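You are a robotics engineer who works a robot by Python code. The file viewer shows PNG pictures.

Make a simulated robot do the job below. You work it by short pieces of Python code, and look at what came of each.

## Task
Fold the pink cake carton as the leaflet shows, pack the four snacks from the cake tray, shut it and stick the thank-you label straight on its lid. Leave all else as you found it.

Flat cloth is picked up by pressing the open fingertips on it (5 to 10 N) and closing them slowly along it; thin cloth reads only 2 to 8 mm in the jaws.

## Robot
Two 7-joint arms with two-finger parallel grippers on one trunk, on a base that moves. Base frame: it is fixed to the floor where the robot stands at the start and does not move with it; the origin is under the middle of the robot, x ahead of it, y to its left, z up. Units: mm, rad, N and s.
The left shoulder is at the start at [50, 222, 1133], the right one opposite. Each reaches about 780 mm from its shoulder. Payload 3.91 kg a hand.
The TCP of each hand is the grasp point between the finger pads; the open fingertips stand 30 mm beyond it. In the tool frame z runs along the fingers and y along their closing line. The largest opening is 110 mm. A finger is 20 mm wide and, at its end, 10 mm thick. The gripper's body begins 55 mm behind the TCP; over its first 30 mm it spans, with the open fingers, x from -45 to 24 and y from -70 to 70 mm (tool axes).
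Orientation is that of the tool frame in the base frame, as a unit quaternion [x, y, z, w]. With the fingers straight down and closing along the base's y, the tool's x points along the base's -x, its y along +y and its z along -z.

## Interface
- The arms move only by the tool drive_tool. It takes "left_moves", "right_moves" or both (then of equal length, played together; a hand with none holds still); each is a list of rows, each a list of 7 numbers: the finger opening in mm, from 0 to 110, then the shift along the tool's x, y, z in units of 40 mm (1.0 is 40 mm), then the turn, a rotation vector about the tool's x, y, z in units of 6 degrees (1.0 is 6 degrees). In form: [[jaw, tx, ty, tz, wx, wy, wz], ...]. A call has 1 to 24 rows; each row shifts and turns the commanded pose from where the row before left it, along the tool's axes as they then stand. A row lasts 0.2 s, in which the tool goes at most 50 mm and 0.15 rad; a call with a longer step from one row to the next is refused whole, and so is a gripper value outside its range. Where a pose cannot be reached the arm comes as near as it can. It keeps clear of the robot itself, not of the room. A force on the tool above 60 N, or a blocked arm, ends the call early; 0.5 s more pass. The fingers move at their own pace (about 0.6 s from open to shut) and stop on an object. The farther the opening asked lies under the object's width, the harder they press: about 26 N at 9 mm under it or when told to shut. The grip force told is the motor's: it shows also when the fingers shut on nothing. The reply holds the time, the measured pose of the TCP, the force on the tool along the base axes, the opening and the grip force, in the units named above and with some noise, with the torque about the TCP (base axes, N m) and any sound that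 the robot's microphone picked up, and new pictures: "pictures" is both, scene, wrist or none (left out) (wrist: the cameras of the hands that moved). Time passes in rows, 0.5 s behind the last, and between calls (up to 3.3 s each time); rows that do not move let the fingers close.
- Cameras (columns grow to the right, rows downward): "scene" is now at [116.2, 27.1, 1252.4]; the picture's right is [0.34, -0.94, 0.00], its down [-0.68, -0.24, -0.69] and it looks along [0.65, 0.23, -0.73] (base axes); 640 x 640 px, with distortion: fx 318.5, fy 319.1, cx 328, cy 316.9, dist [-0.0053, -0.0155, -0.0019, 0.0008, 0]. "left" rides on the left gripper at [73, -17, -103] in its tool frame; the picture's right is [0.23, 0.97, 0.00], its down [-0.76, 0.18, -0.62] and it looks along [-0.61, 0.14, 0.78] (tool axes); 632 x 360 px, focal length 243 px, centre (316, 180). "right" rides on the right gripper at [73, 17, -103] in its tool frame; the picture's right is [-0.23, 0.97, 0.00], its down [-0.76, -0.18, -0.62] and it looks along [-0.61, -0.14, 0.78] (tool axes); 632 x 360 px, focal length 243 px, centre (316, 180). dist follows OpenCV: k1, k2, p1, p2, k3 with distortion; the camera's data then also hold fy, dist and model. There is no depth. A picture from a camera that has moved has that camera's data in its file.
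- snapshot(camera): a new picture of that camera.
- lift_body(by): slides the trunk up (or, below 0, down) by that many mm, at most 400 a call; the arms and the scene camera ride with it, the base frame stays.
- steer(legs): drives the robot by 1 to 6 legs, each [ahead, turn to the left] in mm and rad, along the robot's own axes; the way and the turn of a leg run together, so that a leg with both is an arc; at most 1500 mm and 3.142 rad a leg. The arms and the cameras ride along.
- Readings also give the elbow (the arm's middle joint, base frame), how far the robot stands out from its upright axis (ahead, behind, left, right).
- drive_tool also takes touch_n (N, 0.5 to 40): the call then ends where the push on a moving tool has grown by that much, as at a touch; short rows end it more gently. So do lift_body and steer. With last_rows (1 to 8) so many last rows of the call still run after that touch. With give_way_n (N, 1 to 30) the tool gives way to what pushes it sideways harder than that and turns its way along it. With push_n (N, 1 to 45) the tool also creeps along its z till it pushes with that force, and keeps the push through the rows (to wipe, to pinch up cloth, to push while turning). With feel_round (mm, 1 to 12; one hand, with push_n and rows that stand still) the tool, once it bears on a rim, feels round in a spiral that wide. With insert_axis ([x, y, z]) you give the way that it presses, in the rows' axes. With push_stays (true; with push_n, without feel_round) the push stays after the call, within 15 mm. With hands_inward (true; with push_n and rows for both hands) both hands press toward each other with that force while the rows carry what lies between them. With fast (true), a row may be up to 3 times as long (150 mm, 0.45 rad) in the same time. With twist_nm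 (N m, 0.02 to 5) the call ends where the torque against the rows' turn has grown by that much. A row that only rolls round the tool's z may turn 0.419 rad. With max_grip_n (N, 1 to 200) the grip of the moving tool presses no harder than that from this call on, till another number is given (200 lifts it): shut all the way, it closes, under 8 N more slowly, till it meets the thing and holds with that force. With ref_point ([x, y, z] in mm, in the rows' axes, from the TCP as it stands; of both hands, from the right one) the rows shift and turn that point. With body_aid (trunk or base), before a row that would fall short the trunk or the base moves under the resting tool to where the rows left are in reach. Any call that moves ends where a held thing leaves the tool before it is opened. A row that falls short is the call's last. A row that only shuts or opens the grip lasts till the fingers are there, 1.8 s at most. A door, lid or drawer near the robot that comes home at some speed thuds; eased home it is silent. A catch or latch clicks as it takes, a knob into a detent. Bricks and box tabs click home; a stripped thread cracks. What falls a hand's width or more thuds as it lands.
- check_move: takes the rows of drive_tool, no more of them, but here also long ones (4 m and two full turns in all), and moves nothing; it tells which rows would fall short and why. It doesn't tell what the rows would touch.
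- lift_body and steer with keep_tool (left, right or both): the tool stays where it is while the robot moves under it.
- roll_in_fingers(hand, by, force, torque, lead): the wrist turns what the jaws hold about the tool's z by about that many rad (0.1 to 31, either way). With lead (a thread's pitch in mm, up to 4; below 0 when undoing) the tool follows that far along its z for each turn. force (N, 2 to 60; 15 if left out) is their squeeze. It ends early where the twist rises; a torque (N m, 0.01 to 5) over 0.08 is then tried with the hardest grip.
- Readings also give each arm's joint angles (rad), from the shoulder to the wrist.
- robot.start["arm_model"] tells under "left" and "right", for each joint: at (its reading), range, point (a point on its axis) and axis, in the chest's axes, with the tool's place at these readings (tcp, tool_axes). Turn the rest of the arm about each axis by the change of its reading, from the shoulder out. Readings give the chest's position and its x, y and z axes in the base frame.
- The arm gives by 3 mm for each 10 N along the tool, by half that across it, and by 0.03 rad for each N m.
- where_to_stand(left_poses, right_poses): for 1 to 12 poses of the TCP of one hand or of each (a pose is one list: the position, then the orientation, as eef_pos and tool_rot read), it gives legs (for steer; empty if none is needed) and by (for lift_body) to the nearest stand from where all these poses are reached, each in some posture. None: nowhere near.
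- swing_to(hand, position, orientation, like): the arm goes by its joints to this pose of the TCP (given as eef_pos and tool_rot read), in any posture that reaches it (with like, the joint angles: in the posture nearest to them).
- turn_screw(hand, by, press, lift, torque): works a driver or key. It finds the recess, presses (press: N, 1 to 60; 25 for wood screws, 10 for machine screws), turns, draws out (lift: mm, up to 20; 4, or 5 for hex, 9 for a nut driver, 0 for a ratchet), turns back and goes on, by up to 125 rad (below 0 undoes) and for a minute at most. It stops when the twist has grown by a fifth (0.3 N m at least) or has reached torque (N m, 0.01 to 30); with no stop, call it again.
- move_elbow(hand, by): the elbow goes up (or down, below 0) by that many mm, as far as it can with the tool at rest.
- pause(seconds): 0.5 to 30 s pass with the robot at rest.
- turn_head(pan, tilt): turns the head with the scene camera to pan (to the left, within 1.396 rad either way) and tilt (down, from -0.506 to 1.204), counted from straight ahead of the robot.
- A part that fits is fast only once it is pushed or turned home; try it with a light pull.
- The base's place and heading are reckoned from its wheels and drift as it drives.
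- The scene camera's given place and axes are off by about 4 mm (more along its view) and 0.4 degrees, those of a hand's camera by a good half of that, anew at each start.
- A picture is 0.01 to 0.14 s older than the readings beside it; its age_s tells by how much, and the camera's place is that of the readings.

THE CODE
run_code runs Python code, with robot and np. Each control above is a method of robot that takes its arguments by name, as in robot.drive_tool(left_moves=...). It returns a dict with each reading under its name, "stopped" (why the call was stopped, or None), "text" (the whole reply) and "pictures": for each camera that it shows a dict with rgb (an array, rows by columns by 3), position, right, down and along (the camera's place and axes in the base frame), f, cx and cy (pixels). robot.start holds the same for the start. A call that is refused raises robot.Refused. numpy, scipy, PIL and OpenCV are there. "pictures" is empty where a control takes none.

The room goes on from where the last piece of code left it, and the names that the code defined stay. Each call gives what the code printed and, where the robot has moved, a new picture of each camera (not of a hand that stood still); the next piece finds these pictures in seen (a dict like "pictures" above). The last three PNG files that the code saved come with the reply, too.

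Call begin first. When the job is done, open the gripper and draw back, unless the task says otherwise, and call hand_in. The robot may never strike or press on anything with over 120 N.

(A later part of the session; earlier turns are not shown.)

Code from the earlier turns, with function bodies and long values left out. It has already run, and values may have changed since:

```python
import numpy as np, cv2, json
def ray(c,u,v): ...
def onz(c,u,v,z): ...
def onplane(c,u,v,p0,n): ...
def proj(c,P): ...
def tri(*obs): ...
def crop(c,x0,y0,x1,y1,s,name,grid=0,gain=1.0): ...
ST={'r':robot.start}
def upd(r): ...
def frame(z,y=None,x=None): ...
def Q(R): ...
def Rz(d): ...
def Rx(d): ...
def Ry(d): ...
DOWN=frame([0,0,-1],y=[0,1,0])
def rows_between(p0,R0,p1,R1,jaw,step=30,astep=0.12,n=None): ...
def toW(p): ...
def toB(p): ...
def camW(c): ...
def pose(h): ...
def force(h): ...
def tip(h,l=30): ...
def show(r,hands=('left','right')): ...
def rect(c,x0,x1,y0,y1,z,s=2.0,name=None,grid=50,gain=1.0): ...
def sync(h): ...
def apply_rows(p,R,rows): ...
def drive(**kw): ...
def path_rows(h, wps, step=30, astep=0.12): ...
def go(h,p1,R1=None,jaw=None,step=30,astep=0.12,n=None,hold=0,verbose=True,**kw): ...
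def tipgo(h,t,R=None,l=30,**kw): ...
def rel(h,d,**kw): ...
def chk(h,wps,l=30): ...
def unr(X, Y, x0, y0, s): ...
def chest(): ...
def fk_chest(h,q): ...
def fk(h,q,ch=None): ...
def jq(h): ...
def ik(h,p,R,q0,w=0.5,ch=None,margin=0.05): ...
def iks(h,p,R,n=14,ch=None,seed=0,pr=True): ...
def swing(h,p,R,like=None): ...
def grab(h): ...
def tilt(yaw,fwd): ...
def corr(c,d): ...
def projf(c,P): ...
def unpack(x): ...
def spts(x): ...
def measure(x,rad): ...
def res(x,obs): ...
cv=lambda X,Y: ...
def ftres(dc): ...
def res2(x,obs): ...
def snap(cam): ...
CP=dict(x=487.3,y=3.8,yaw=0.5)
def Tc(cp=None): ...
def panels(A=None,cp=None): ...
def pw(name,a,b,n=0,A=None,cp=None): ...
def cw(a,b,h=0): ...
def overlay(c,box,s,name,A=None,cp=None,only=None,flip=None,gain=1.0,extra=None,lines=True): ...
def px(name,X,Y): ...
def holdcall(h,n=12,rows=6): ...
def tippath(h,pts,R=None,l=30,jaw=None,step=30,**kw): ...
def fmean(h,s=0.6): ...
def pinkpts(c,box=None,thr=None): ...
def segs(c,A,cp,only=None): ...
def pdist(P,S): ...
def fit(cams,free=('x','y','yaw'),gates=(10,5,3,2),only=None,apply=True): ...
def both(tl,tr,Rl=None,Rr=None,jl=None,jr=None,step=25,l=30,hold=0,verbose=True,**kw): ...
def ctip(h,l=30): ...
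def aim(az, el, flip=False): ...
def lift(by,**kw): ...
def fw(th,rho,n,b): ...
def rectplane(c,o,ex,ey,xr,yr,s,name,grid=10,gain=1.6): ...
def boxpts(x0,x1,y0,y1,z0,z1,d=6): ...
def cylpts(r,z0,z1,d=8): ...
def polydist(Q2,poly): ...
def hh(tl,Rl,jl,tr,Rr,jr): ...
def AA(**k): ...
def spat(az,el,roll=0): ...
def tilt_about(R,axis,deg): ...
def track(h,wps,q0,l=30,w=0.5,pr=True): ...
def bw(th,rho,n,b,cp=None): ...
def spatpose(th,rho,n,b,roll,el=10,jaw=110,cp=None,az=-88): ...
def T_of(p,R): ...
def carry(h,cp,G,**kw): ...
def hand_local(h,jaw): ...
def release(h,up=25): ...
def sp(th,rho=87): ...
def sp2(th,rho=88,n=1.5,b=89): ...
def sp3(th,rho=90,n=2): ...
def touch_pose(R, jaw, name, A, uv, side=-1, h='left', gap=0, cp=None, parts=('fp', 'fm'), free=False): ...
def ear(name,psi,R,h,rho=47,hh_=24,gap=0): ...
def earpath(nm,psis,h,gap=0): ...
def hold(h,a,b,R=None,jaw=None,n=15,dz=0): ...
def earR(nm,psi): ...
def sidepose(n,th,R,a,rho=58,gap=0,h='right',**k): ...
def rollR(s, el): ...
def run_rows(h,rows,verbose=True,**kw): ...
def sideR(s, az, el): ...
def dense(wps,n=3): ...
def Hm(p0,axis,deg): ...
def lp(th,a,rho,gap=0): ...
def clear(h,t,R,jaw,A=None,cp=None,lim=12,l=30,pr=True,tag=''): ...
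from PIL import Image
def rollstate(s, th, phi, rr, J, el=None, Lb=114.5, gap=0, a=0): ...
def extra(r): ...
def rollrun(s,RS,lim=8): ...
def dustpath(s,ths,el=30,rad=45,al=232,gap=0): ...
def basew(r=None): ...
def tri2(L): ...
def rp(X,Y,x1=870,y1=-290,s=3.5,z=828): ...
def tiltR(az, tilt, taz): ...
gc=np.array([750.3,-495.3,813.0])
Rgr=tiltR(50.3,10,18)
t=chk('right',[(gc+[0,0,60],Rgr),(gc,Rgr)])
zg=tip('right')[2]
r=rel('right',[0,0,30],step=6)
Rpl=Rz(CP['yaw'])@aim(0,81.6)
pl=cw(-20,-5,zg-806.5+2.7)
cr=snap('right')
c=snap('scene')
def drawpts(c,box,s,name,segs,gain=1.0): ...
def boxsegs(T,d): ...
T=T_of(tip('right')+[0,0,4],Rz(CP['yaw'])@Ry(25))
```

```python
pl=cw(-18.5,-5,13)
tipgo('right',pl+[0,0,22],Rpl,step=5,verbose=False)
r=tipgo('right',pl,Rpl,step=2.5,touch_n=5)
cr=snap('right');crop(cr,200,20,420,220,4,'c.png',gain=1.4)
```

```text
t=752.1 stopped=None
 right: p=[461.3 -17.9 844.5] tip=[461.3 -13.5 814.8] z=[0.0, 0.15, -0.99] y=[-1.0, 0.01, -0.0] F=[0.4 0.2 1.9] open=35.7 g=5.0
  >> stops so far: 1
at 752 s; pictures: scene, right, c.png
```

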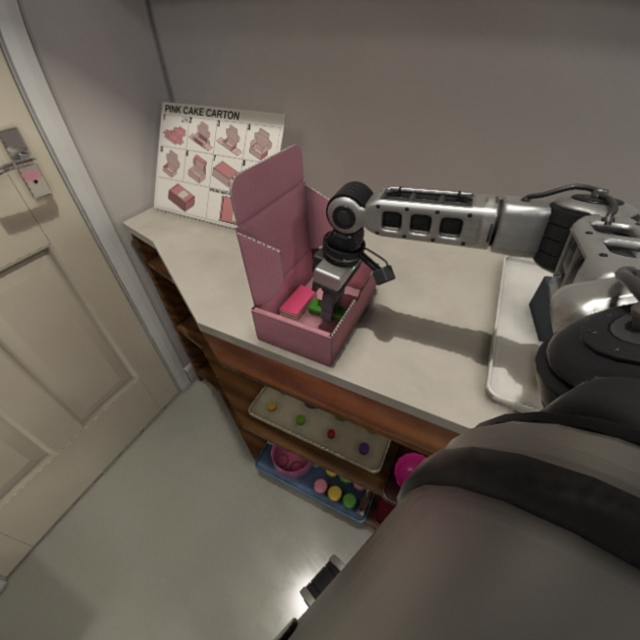

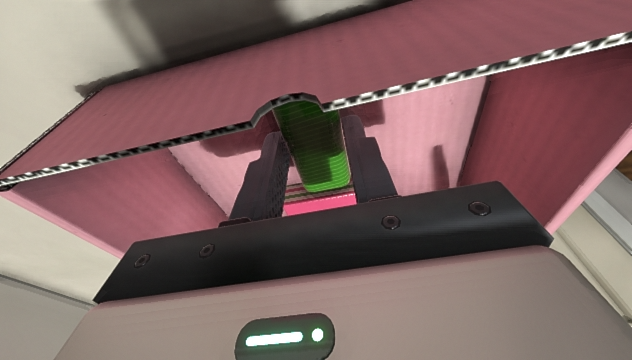

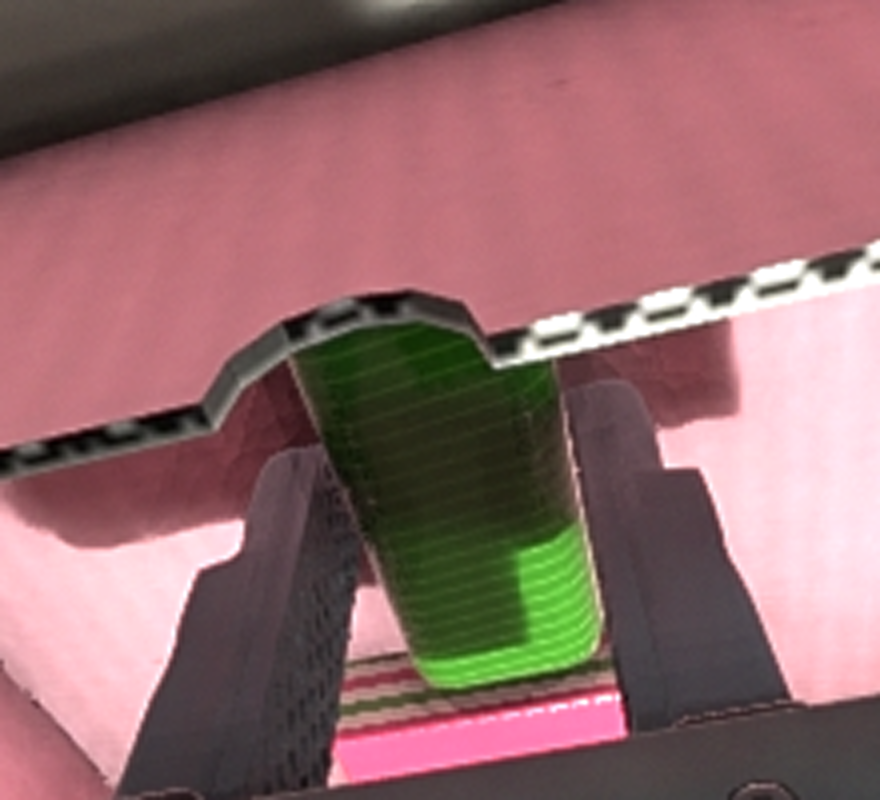

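```python
r=rel('right',[0,0,0],jaw=48,hold=3,verbose=False)
tippath('right',[(pl+[0,-3,40],Rpl),(pl+[0,-8,100],Rpl,48),(cw(-5,-5,150),Rz(CP['yaw'])@aim(0,90),100)],step=15)
cr=snap('right');B1=cr
rect(cr,330,590,-90,100,826,4,'r1.png',grid=20)
```

```text
t=756.2 stopped=None
 right: p=[463.6  -0.8 980.9] tip=[463.6  -0.6 950.9] z=[0.0, 0.01, -1.0] y=[-1.0, 0.0, -0.0] F=[-0.5  1.2 -1. ] open=99.9 g=0.0
  >> stops so far: 1
at 756 s; pictures: scene, right, r1.png
```

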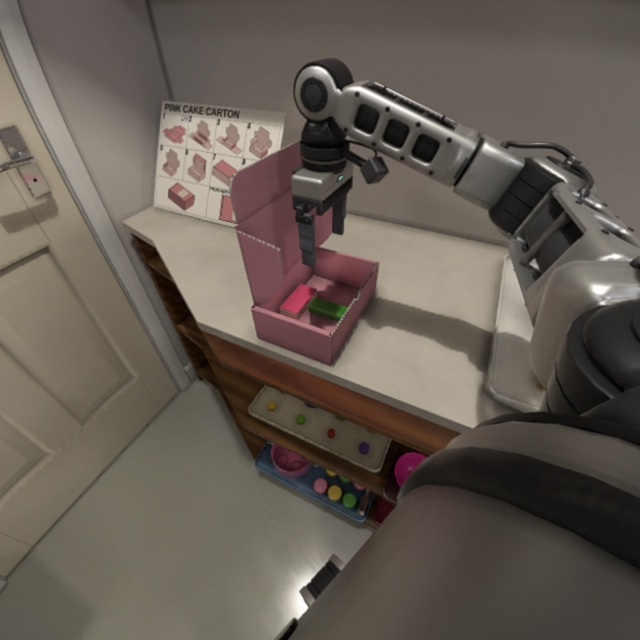

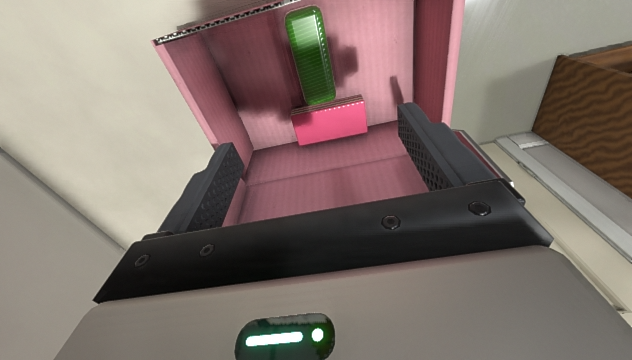

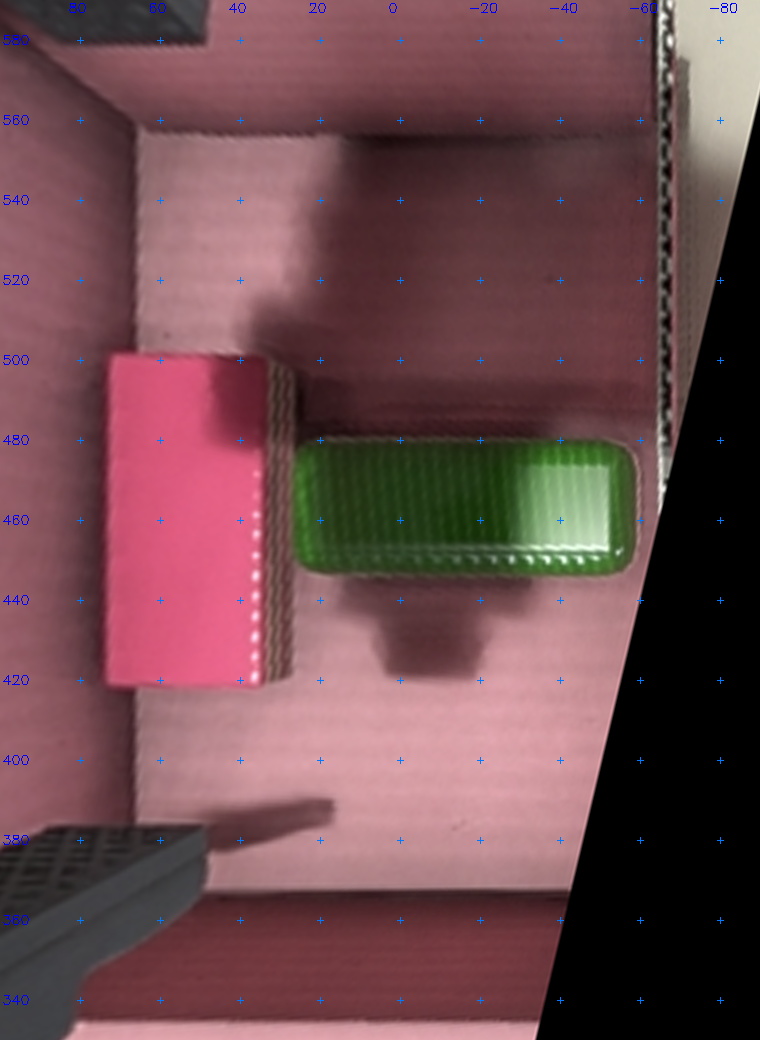

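```python
CP.update(x=461,y=6.4,yaw=89.8)
Rv=Rz(CP['yaw'])@aim(0,88)
g=np.array([462,-16,808.5])
tipgo('right',g+[0,0,50],Rv,jaw=50,step=20,verbose=False)
tipgo('right',g,Rv,step=6,verbose=False)
r=rel('right',[0,0,0],jaw=0,hold=6,max_grip_n=6)
rel('right',[0,0,2.5],verbose=False)
rel('right',[-5,5,0],step=3,verbose=False)
r=rel('right',[0,0,-2.5],step=2)
rel('right',[0,0,0],jaw=48,hold=3,verbose=False)
rel('right',[0,-3,105],step=20,verbose=False)
cr=snap('right');rect(cr,330,590,-90,100,826,3,'r1.png',grid=20)
# over the near snacks
tippath('right',[(np.array([480,-200,930.]),aim(50,88),90),(np.array([490,-400,900.]),aim(0,90),90)],step=25)
A7=snap('right');rect(A7,400,600,-580,-330,822,3.5,'r2.png',grid=20);print(A7['position'],jq('right'),toW(ST['r']['right_elbow']))
```

```text
t=763.0 stopped=None
 right: p=[460.3 -15.7 838.1] tip=[460.3 -14.7 808.1] z=[-0.0, 0.03, -1.0] y=[-1.0, 0.0, 0.0] F=[ 0.3 -0.6 -0.9] open=35.6 g=5.2
  >> stops so far: 1
t=765.0 stopped=None
 right: p=[456.8 -11.3 839.2] tip=[456.7 -10.3 809.2] z=[-0.0, 0.03, -1.0] y=[-1.0, 0.0, 0.0] F=[-0.1  0.2 -1. ] open=35.6 g=5.9
  >> stops so far: 1
t=771.7 stopped=None
 right: p=[ 491.  -400.6  928.8] tip=[ 491.1 -400.6  898.8] z=[0.0, -0.0, -1.0] y=[-0.01, 1.0, -0.0] F=[ 0.1  0.1 -0.3] open=90.1 g=0.1
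  >> stops so far: 1
[ 417.8 -384.5 1031.6] [ 1.2  2.5 -1.5  2.1  1.8 -1.3  0.8] [ 276.8 -581.2 1189. ]
at 772 s; pictures: scene, right, r1.png, r2.png
```

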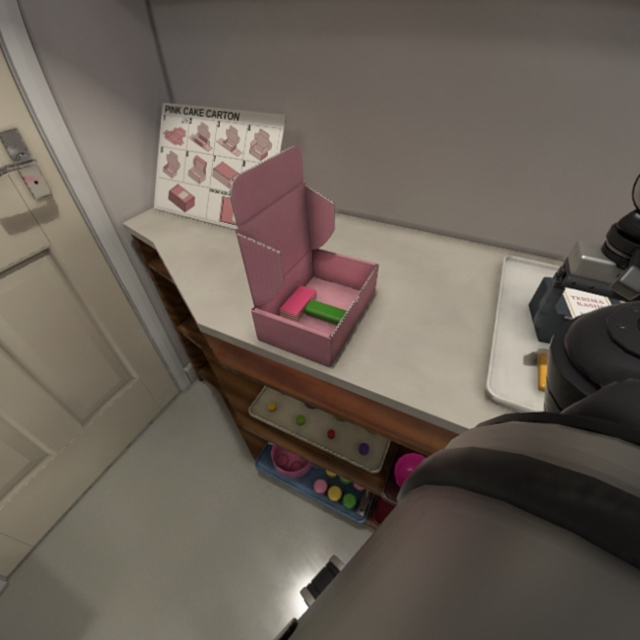

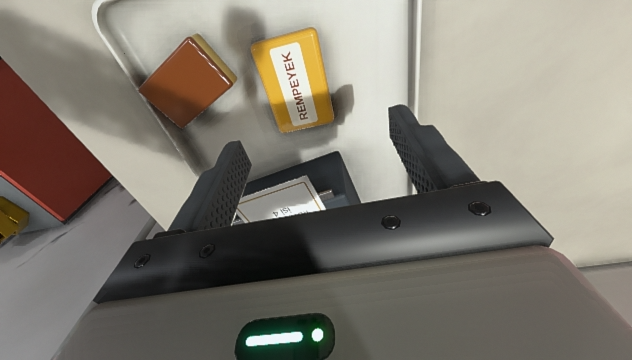

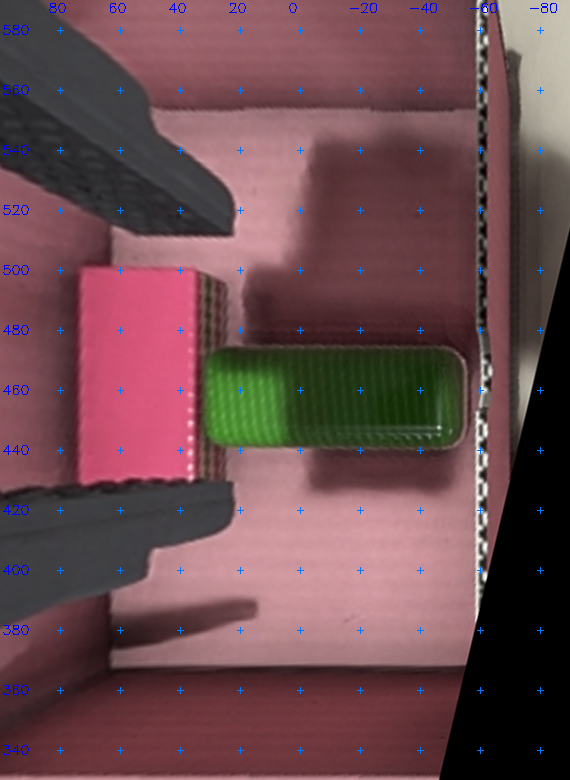

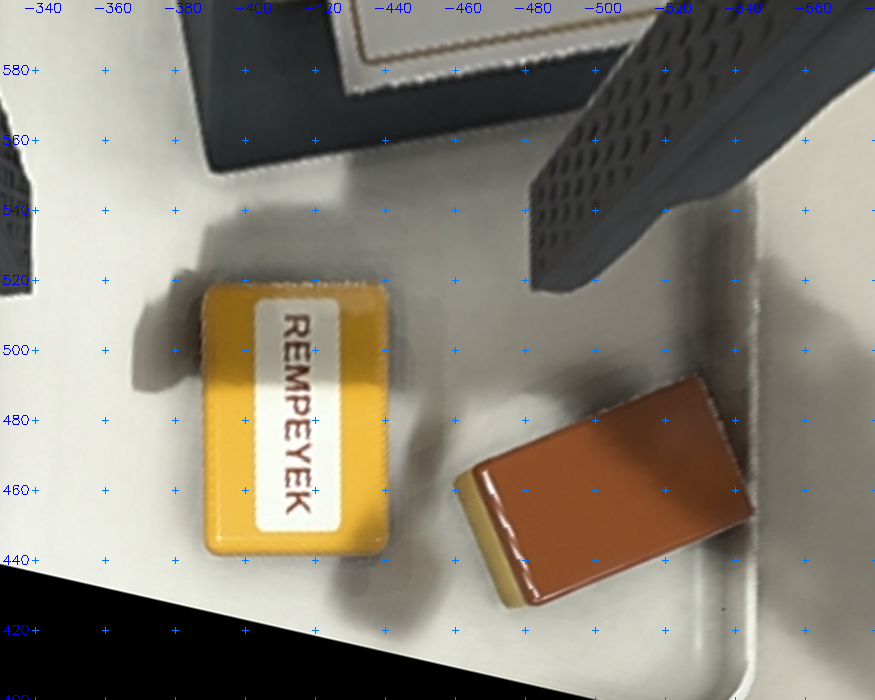

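```python
Rk=aim(0,84);g=np.array([481.0,-414,810.5])
Rpl=Rz(CP['yaw'])@aim(0,84);pl=cw(-17,-57,810.5-806.5+2.7)
clear('right',g,Rk,68,lim=15);clear('right',pl,Rpl,60,lim=15);clear('right',pl+[0,0,90],Rpl,60,lim=15)
t=chk('right',[(g+[-5,0,50],Rk),(g,Rk),(g+[-5,0,110],Rk),(np.array([510,-200,925.]),aim(60,84)),(pl+[0,0,100],Rpl),(pl,Rpl)]);assert 'every row' in t
tipgo('right',g+[-4,0,40],Rk,jaw=68,step=15,verbose=False)
r=tipgo('right',g,Rk,step=5,touch_n=4)
r=rel('right',[0,0,0],jaw=0,hold=6,max_grip_n=5)
zg=tip('right')[2]
r=rel('right',[-3,0,30],step=6)
```

```text
fp-table:9 fp-tray:0 fm-table:9 fm-tray:0
 fp-table:6 fp-base:3 fm-table:6 fm-base:3 fm-fr:8 fm-r:10 fm-rs:3 fm-ri:3 body-fr:14 body-r:13 body-rs:10 body-ri:10 body-dr:5
 body-dr:5
every row is in reach
t=775.6 stopped=None
 right: p=[ 479.6 -413.4  838.8] tip=[ 482.7 -413.5  809. ] z=[0.1, -0.0, -0.99] y=[-0.0, 1.0, -0.0] F=[ 0.1 -1.3 -0.6] open=70.5 g=0.9
  >> stops so far: 1
t=778.2 stopped=None
 right: p=[ 479.7 -413.6  838.8] tip=[ 482.8 -413.7  809. ] z=[0.1, -0.0, -0.99] y=[-0.0, 1.0, -0.0] F=[-0.1  0.1 -1. ] open=54.8 g=5.4
  >> stops so far: 1
t=779.9 stopped=None
 right: p=[ 476.4 -415.   869.6] tip=[ 479.5 -415.   839.8] z=[0.1, -0.0, -0.99] y=[-0.0, 1.0, -0.0] F=[-0.5  0.2  0.6] open=54.8 g=5.5
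  >> stops so far: 1
at 780 s; pictures: scene, right
```

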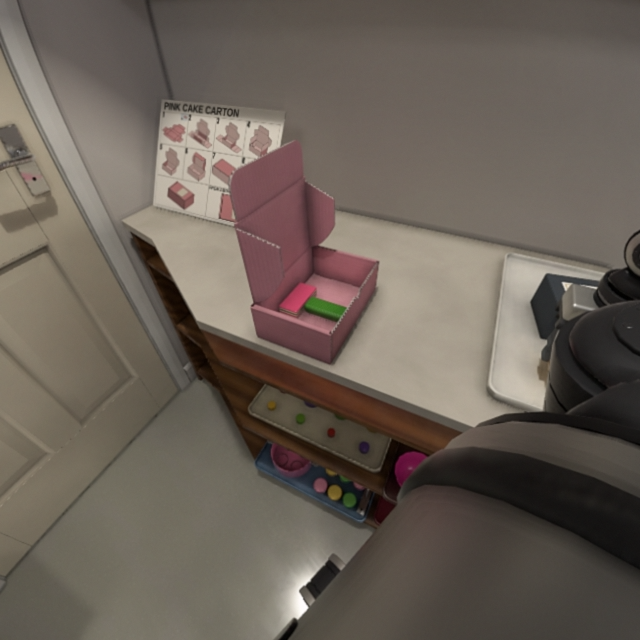

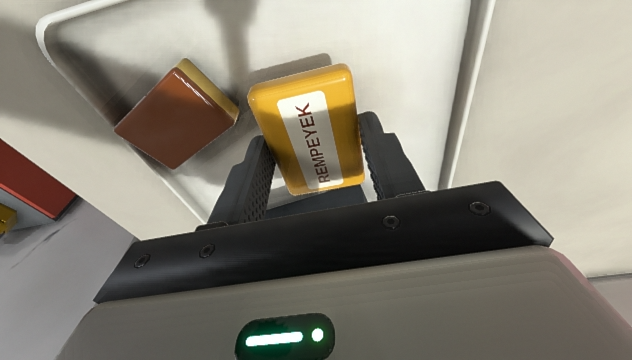

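```python
pl=cw(-16,-55.5,zg-806.5+2.7)
tippath('right',[(g+[-8,0,112],Rk),(np.array([510,-200,925.]),aim(60,84)),(pl+[-6,-3,105],Rpl)],step=20)
tippath('right',[(pl+[-3,0,60],Rpl),(pl+[0,0,30],Rpl)],step=10)
cr=snap('right');rect(cr,400,590,-90,100,845,4,'r1.png',grid=20)
```

```text
!! resync right [ -36.4 -360.4  -42.6] 1.458
t=780.8 stopped=None
 right: p=[ 473.7 -413.7  900.4] tip=[ 476.8 -413.8  870.6] z=[0.1, -0.0, -0.99] y=[-0.0, 1.0, -0.0] F=[ 0.2 -0.  -0.2] open=54.8 g=6.0
  >> right hand out of reach, approached as far as the arm can: row 2 (row 2: joint 2 at its end (1 is at the shoulder); short by 3.0 mm and 0.0 rad)
  >> stops so far: 1
Traceback (most recent call last):
  File "code142", line 2, in <module>
    tippath('right',[(g+[-8,0,112],Rk),(np.array([510,-200,925.]),aim(60,84)),(pl+[-6,-3,105],Rpl)],step=20)
    ~~~~~~~^^^^^^^^^^^^^^^^^^^^^^^^^^^^^^^^^^^^^^^^^^^^^^^^^^^^^^^^^^^^^^^^^^^^^^^^^^^^^^^^^^^^^^^^^^^^^^^^^
  File "code33", line 10, in tippath
    return run_rows(h,path_rows(h,wps,step=step),**kw)
  File "code79", line 6, in run_rows
    show(r,(h,)); raise RuntimeError('fell short')
                  ^^^^^^^^^^^^^^^^^^^^^^^^^^^^^^^^
RuntimeError: fell short
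at 781 s; pictures: scene, right
```

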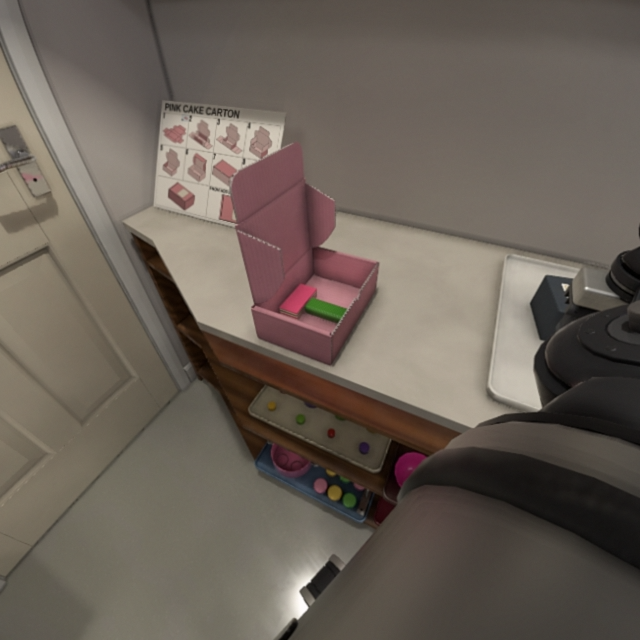

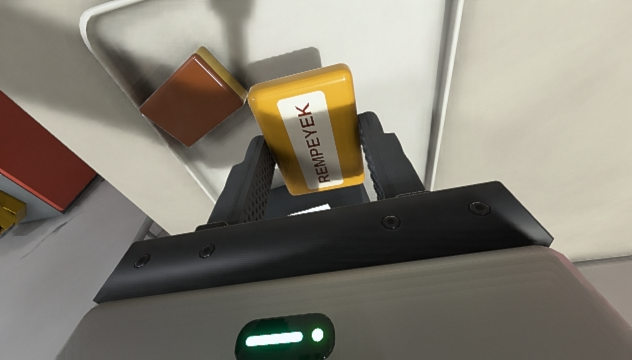

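```python
Pq=[(np.array([474,-300,875.]),aim(15,84)),(np.array([505,-190,915.]),aim(60,84)),(pl+[-6,-3,105],Rpl)]
t=chk('right',Pq+[(pl,Rpl)]);assert 'every row' in t
tippath('right',Pq,step=20)
tippath('right',[(pl+[-3,0,60],Rpl),(pl+[0,0,30],Rpl)],step=10)
cr=snap('right');rect(cr,400,590,-90,100,845,4,'r1.png',grid=20)
```

```text
every row is in reach
t=785.7 stopped=None
 right: p=[513.5 -16.1 939.6] tip=[513.6 -12.9 909.8] z=[0.0, 0.11, -0.99] y=[-1.0, 0.01, -0.0] F=[-0.4 -0.5 -0.7] open=54.8 g=5.3
  >> stops so far: 1
t=787.8 stopped=None
 right: p=[516.4 -13.4 864.8] tip=[516.5 -10.2 835. ] z=[0.0, 0.11, -0.99] y=[-1.0, 0.01, -0.0] F=[-0.8 -0.7  0.3] open=54.8 g=5.3
  >> stops so far: 1
at 788 s; pictures: scene, right, r1.png
```

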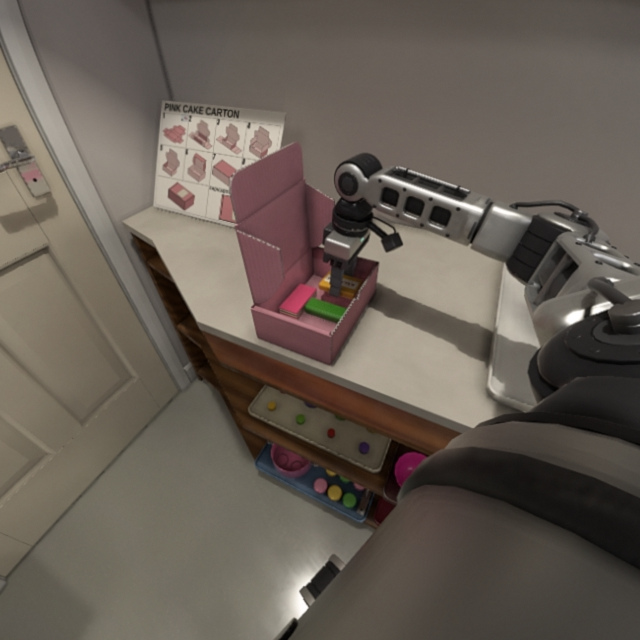

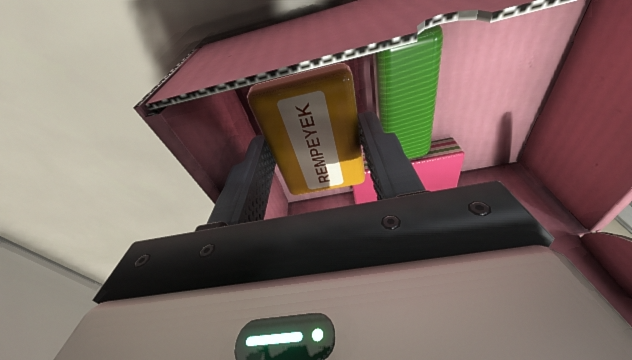

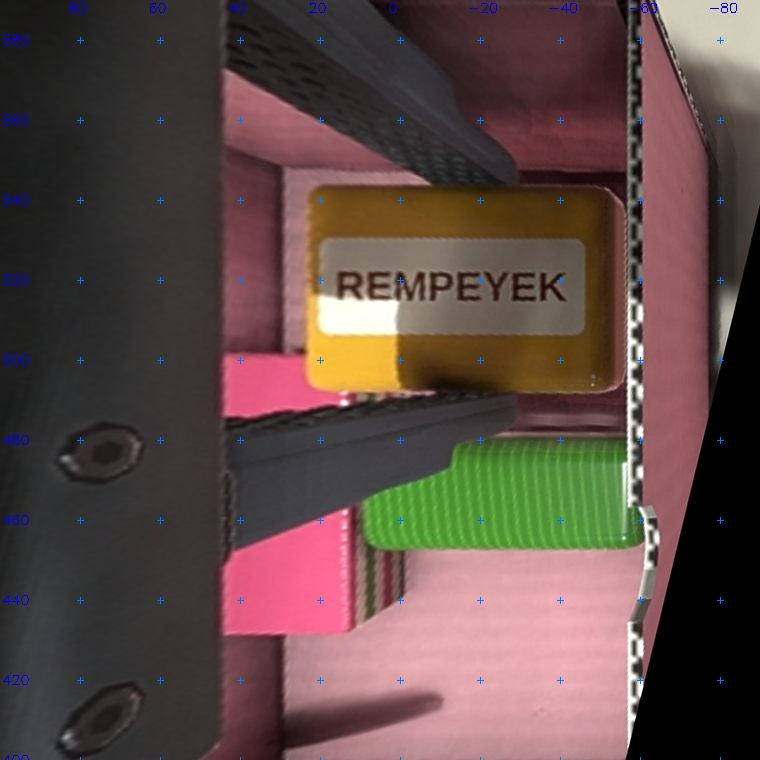

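```python
pl=pl+[0,2,0]
tipgo('right',pl+[0,0,6],Rpl,step=6,verbose=False)
r=tipgo('right',pl+[0,0,-0.5],Rpl,step=1.5,touch_n=4)
r=rel('right',[0,0,0],jaw=60,hold=3)
tippath('right',[(pl+[0,-3,30],Rpl),(pl+[-4,-12,110],Rpl)],step=12)
gb=np.array([460,-505.5,810.0])
for az in (112.2,-67.8):
    Rb=aim(az,90)
    chk('right',[(np.array([490,-250,900.]),aim(az if az>0 else 0,90)),(np.array([470,-420,870.]),Rb),(gb+[0,0,55],Rb),(gb,Rb)])
r=lift(110,keep_tool='both')
for az in (112.2,-67.8):
    Rb=aim(az,90)
    chk('right',[(np.array([490,-250,900.]),aim(az if az>0 else 0,90)),(np.array([470,-420,870.]),Rb),(gb+[0,0,55],Rb),(gb,Rb)])
track('right',[(np.array([490,-250,900.]),aim(112,90)),(np.array([470,-420,870.]),aim(112,90)),(gb+[0,0,55],aim(112,90)),(gb,aim(112,90))],jq('right'));
```

```text
t=790.9 stopped=stopped in row 5 (right hand): the force on the tool changed by as much as was asked; the commanded pose now lies on the row's line, as far along as the tool got
 right: p=[518.4 -11.  838.5] tip=[518.4  -7.8 808.7] z=[0.0, 0.11, -0.99] y=[-1.0, 0.01, 0.0] F=[-0.5  0.  -0.2] open=54.8 g=4.9
  >> stops so far: 1
  >> stopped in row 5 (right hand): the force on the tool changed by as much as was asked; the commanded pose now lies on the row's line, as far along as the tool got
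t=792.1 stopped=None
 right: p=[518.1 -10.9 838.4] tip=[518.1  -7.8 808.6] z=[0.0, 0.11, -0.99] y=[-1.0, 0.01, 0.0] F=[ 0.5 -0.   0.6] open=60.5 g=0.0
  >> stops so far: 1
t=794.5 stopped=None
 right: p=[511.7 -23.9 944.2] tip=[511.6 -20.8 914.4] z=[-0.0, 0.11, -0.99] y=[-1.0, -0.0, 0.0] F=[-0.4 -0.2 -0.2] open=60.5 g=0.0
  >> stops so far: 1
every row is in reach
every row is in reach
t=796.7 stopped=None
 left: p=[-215.8   68.9 1050.5] tip=[-215.7   68.9 1020.5] z=[0.0, 0.0, -1.0] y=[-0.93, 0.37, -0.0] F=[ 0.7 -0.8  0.4] open=39.9 g=0.0
 right: p=[512.  -23.6 943.8] tip=[511.9 -20.4 914. ] z=[-0.0, 0.11, -0.99] y=[-1.0, -0.0, 0.0] F=[ 0.8 -0.1 -0.2] open=60.5 g=0.1
  >> stops so far: 1
[ -59.2 -279.8 1213.4] [-455.0, 28.0]
every row is in reach
every row is in reach
[ 490. -250.  900.] [0.77, 1.93, -1.34, 2.03, 1.59, -0.98, -0.65] err 0.0 elbow [ 408.6 -476.6 1279.2]
[ 470. -420.  870.] [0.87, 2.26, -1.86, 2.02, 1.67, -0.63, -1.12] err 0.0 elbow [ 339.6 -533.7 1321. ]
[ 460. -506.  865.] [1.02, 2.4, -2.07, 1.9, 1.79, -0.64, -1.49] err 0.0 elbow [ 295.2 -565.7 1314.1]
[ 460. -506.  810.] [1.12, 2.26, -2.26, 1.8, 1.74, -0.51, -1.44] err 0.0 elbow [ 325.9 -559.2 1279.8]
at 797 s; pictures: scene, right
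```

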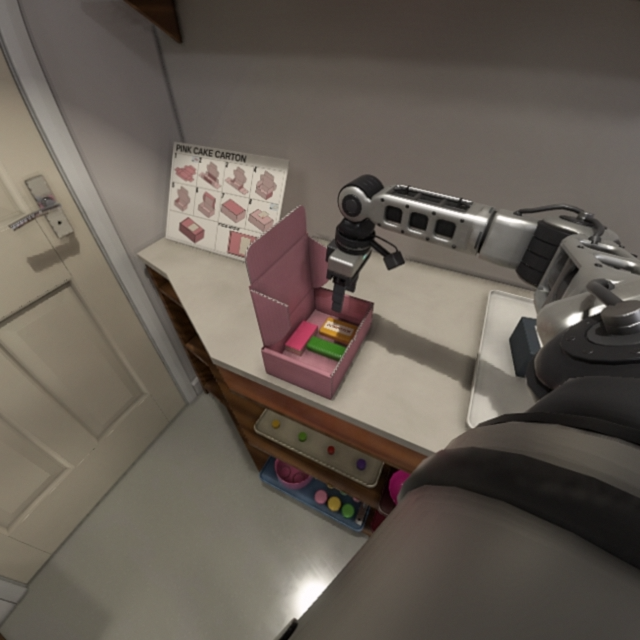

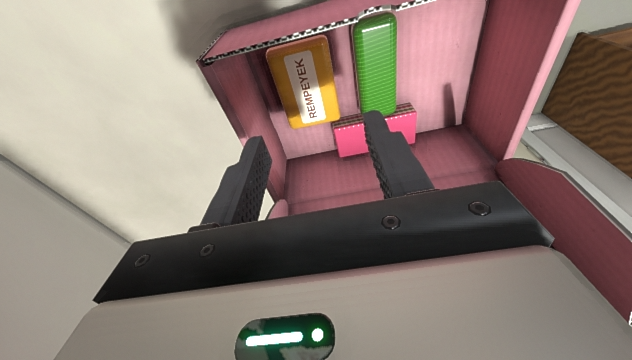

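```python
Rb=aim(112.2,82);gb=np.array([460,-505.5,810.8])+1.0*np.array([np.cos(np.radians(112.2)),np.sin(np.radians(112.2)),0])
Rpl=Rz(CP['yaw'])@aim(0,82);pl=cw(-23,59,7)
clear('right',gb,Rb,58,lim=15);clear('right',pl,Rpl,50,lim=15);clear('right',pl+[0,0,95],Rpl,50,lim=15)
Pq=[(np.array([500,-120,915.]),aim(95,83)),(np.array([490,-250,900.]),Rb),(np.array([465,-420,875.]),Rb),(gb+[0,0,50],Rb)]
t=chk('right',Pq+[(gb,Rb)]);assert 'every row' in t
tippath('right',Pq,jaw=60,step=22)
A8=snap('right');rect(A8,400,540,-570,-430,823,5,'r2.png',grid=20);print(A8['position'],jq('right'),toW(ST['r']['right_elbow']))
```

```text
fp-table:9 fp-tray:0 fm-table:9 fm-tray:0 body-disp:17
 fp-table:6 fp-base:3 fp-fl:11 fp-l:13 fp-ls:6 fp-li:6 fm-table:6 fm-base:3 body-fl:14 body-l:12 body-ls:10 body-li:10 body-dl:11
 body-dl:8
every row is in reach
t=801.7 stopped=None
 right: p=[ 459.4 -507.9  893.5] tip=[ 457.9 -504.   863.8] z=[-0.05, 0.13, -0.99] y=[-0.93, -0.37, -0.0] F=[-0.5 -0.2  0.7] open=60.5 g=0.1
  >> stops so far: 1
[ 476.9 -594.2  984. ] [ 1.   2.4 -2.1  1.8  2.2 -0.6 -1.8] [ 298.4 -564.4 1309.2]
at 802 s; pictures: scene, right, r2.png
```

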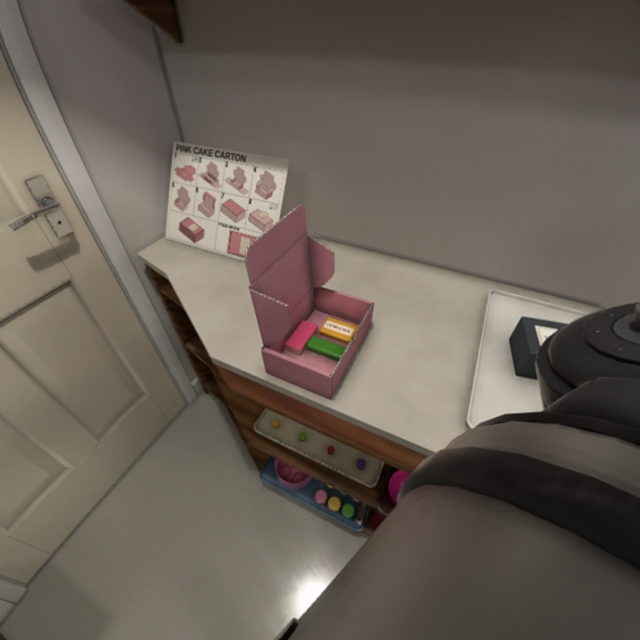

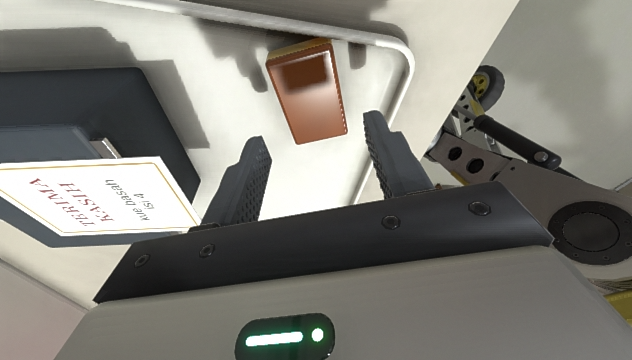

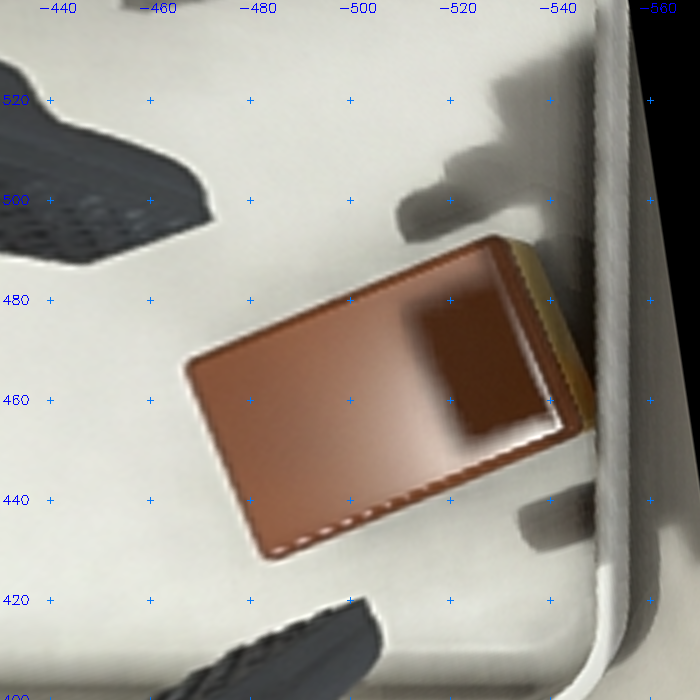

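```python
gb=gb+[0.3,-0.8,0]
tipgo('right',gb+[0,0,22],Rb,step=10,verbose=False)
r=tipgo('right',gb,Rb,step=4,touch_n=4)
r=rel('right',[0,0,0],jaw=0,hold=6,max_grip_n=5.5)
zg=tip('right')[2]
r=rel('right',[0,2,28],step=6)
assert 36<r['right_opening']<50
pl=cw(-23,59,zg-806.5+2.7)
Pq=[(gb+[0,10,55],Rb),(np.array([465,-420,875.]),Rb),(np.array([470,-250,905.]),aim(105,82)),(pl+[10,-110,112],Rpl),(pl+[5,-3,108],Rpl)]
t=chk('right',Pq+[(pl,Rpl)]);assert 'every row' in t
tippath('right',Pq,step=18)
tippath('right',[(pl+[2,0,60],Rpl),(pl+[0,0,32],Rpl)],step=10)
cr=snap('right');rect(cr,340,520,-90,100,848,4,'r1.png',grid=20)
```

```text
t=804.3 stopped=None
 right: p=[ 460.7 -508.7  840.5] tip=[ 459.2 -504.8  810.8] z=[-0.05, 0.13, -0.99] y=[-0.93, -0.38, -0.0] F=[0.2 0.3 0.5] open=60.5 g=0.1
  >> stops so far: 1
t=807.1 stopped=None
 right: p=[ 460.3 -506.6  841.5] tip=[ 458.8 -502.9  811.8] z=[-0.05, 0.12, -0.99] y=[-0.92, -0.38, -0.0] F=[ 0.1 -0.2  0.4] open=44.4 g=7.5
  >> stops so far: 1
t=808.6 stopped=None
 right: p=[ 462.2 -505.5  870.5] tip=[ 460.7 -501.8  840.8] z=[-0.05, 0.12, -0.99] y=[-0.92, -0.38, 0.0] F=[-0.1 -0.9 -1. ] open=44.4 g=6.9
  >> stops so far: 1
every row is in reach
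t=816.4 stopped=None
 right: p=[406.7 -23.6 944.8] tip=[406.7 -19.5 915.1] z=[0.0, 0.14, -0.99] y=[-1.0, 0.0, -0.0] F=[-0.4 -0.7 -0.3] open=44.4 g=7.3
  >> stops so far: 1
t=819.2 stopped=None
 right: p=[401.8 -20.4 869.4] tip=[401.8 -16.2 839.7] z=[0.0, 0.14, -0.99] y=[-1.0, 0.0, -0.0] F=[ 0.3  1.  -0.3] open=44.4 g=6.8
  >> stops so far: 1
at 819 s; pictures: scene, right, r1.png
```

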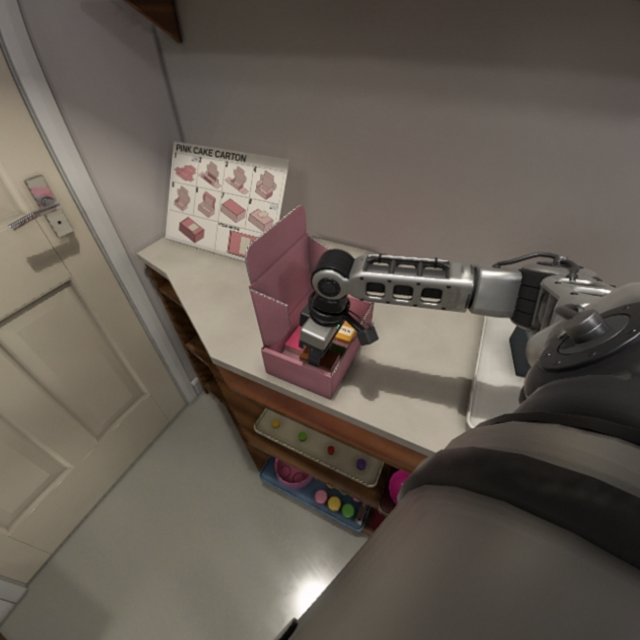

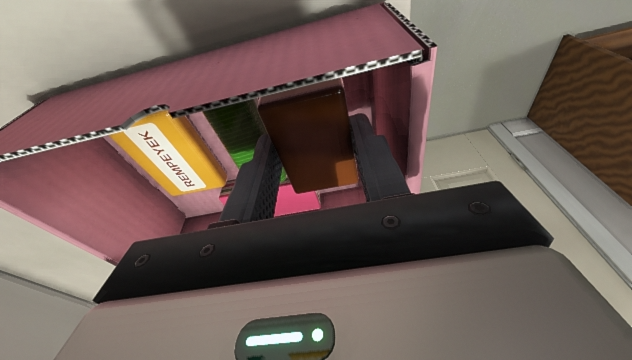

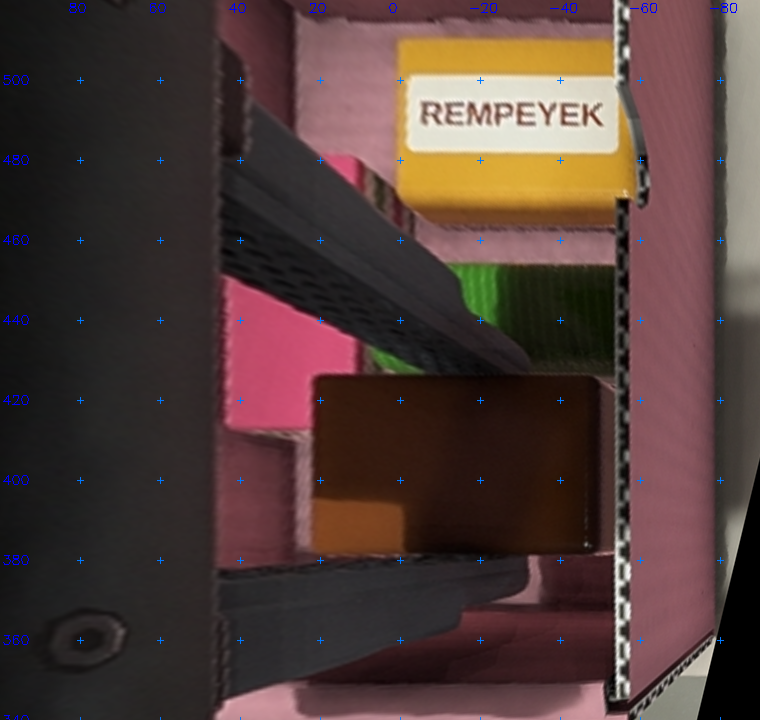

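```python
tipgo('right',pl+[0,0,6],Rpl,step=6,verbose=False)
r=tipgo('right',pl+[0,0,-0.8],Rpl,step=1.5,touch_n=4)
r=rel('right',[0,0,0],jaw=51,hold=3,max_grip_n=200)
tippath('right',[(pl+[0,-3,30],Rpl),(pl+[4,-12,105],Rpl),(cw(-10,10,150),Rz(CP['yaw'])@aim(0,92),105)],step=14)
cr=snap('right');B2=cr;rect(cr,330,590,-90,100,822,4,'r1.png',grid=20)
```

```text
t=822.5 stopped=stopped in row 5 (right hand): the force on the tool changed by as much as was asked; the commanded pose now lies on the row's line, as far along as the tool got
 right: p=[402.2 -20.8 839.3] tip=[402.2 -16.7 809.6] z=[0.0, 0.14, -0.99] y=[-1.0, 0.0, -0.0] F=[-0.6 -0.   0.8] open=44.4 g=6.7
  >> stops so far: 1
  >> stopped in row 5 (right hand): the force on the tool changed by as much as was asked; the commanded pose now lies on the row's line, as far along as the tool got
t=823.5 stopped=None
 right: p=[402.2 -20.8 839.3] tip=[402.2 -16.7 809.6] z=[0.0, 0.14, -0.99] y=[-1.0, 0.0, -0.0] F=[-0.5 -0.7  0.6] open=51.3 g=0.0
  >> stops so far: 1
t=827.0 stopped=None
 right: p=[452.4  -1.9 980.4] tip=[452.3  -2.9 950.4] z=[-0.0, -0.03, -1.0] y=[-1.0, 0.0, 0.0] F=[ 0.2 -0.8 -0.3] open=104.9 g=0.0
  >> stops so far: 1
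at 827 s; pictures: scene, right, r1.png
```

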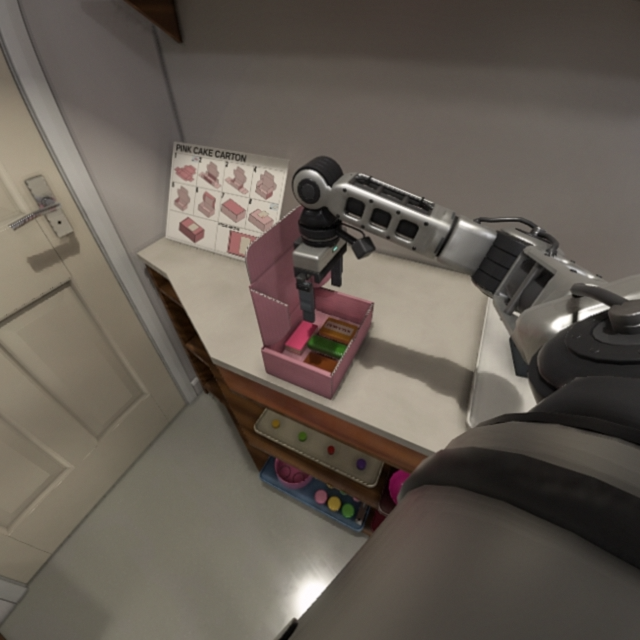

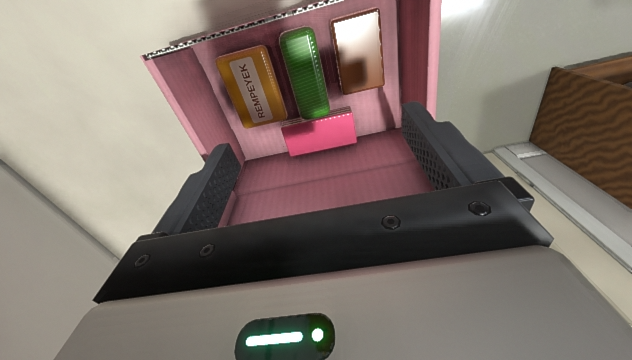

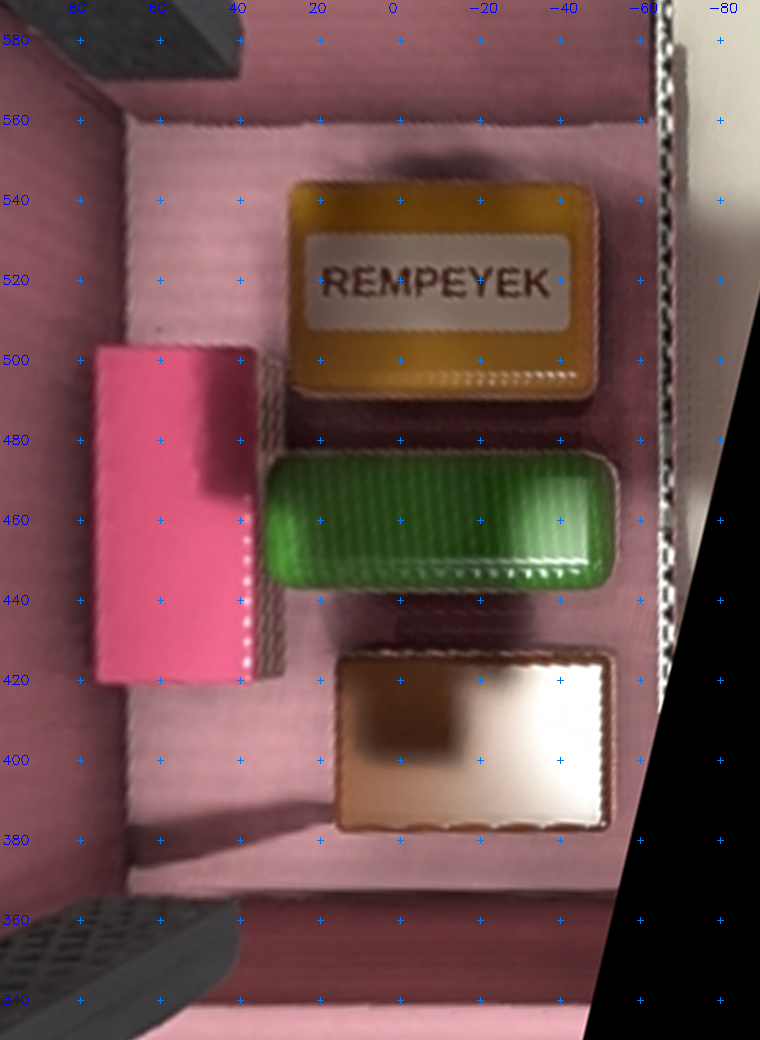

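```python
Pq=[(np.array([440,-90,990.]),Rz(80)@DOWN),(np.array([320,-115,1020.]),Rz(68)@DOWN)]
for p in Pq: clear('right',p[0],p[1],40,lim=30)
t=chk('right',Pq);assert 'every row' in t
tippath('right',Pq,jaw=40,step=25)
print(jq('right'),toW(ST['r']['right_elbow']),toW(ST['r']['left_elbow']))
cl=snap('left')
for u,v in [(455,198),(380,85),(455,245)]:
    print(onz(cl,u,v,800) if True else '')
```

```text
every row is in reach
t=829.4 stopped=None
 right: p=[ 320.5 -115.6 1048.6] tip=[ 320.6 -115.6 1018.6] z=[0.0, 0.0, -1.0] y=[-0.93, 0.38, -0.0] F=[-1.1 -0.  -0.1] open=40.5 g=0.0
  >> stops so far: 1
[ 0.7  1.3 -0.5  2.4  1.6 -1.9  1. ] [ 454.7 -358.  1157. ] [-498.9    9.7 1229.7]
[-449.1  355.1  800. ]
[-302.7  116.8  800. ]
[-478.6  508.6  800. ]
at 829 s; pictures: scene, right
```

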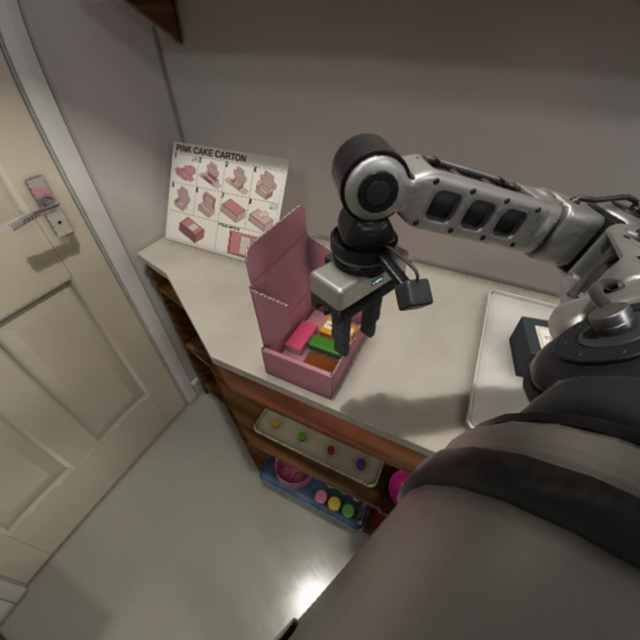

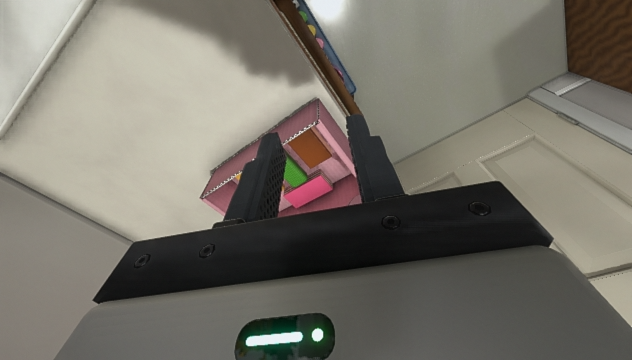

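```python
r=upd(robot.move_elbow(hand='right',by=110));print(toW(r['right_elbow']))
upd(robot.turn_head(pan=0,tilt=0.85))
x,y,hd=basew()
r=upd(robot.steer(legs=[[0,1.83-hd],[185,0]]));print(basew(),r['stopped'])
x,y,hd=basew()
r=upd(robot.steer(legs=[[0,-hd]]));print(basew(),r['stopped'])
x,y,hd=basew()
if abs(hd)>0.012: r=upd(robot.steer(legs=[[0,-hd]]));print(basew())
sync('left');sync('right');print(tip('left'),tip('right'))
# spread the hands before closing in
x,y,hd=basew()
both([x+290,y+400,1020],[x+290,y-280,1020],Rl=DOWN,Rr=DOWN,verbose=False)
r=upd(robot.steer(legs=[[15-x,0]]));print(basew(),r['stopped'])
sync('left');sync('right');print(tip('left'),tip('right'),jq('left'),jq('right'))
c=snap('scene');overlay(c,(130,180,430,480),3.5,'o.png')
```

```text
[ 453.9 -370.4 1260.6]
(np.float64(-104.60545538911067), np.float64(-100.09323337527209), 1.82) None
(np.float64(-104.80920982783648), np.float64(-102.4845685940776), 0.03599999999999999) None
(np.float64(-103.34680937666177), np.float64(-106.52330415368088), -0.008000000000000007)
[ 160.3  175.2 1021.3] [ 188.5 -389.9 1019.3]
(np.float64(11.03787672239981), np.float64(-103.32274388723603), -0.0050000000000000044) None
[ 306.1  291.5 1019.3] [ 306.9 -386.4 1017. ] [ 2.   1.7 -1.8  2.2  1.6 -1.7  0.5] [ 2.3  1.4 -2.2  2.4  1.7 -1.5  1. ]
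at 846 s; pictures: scene, right, left, o.png
```

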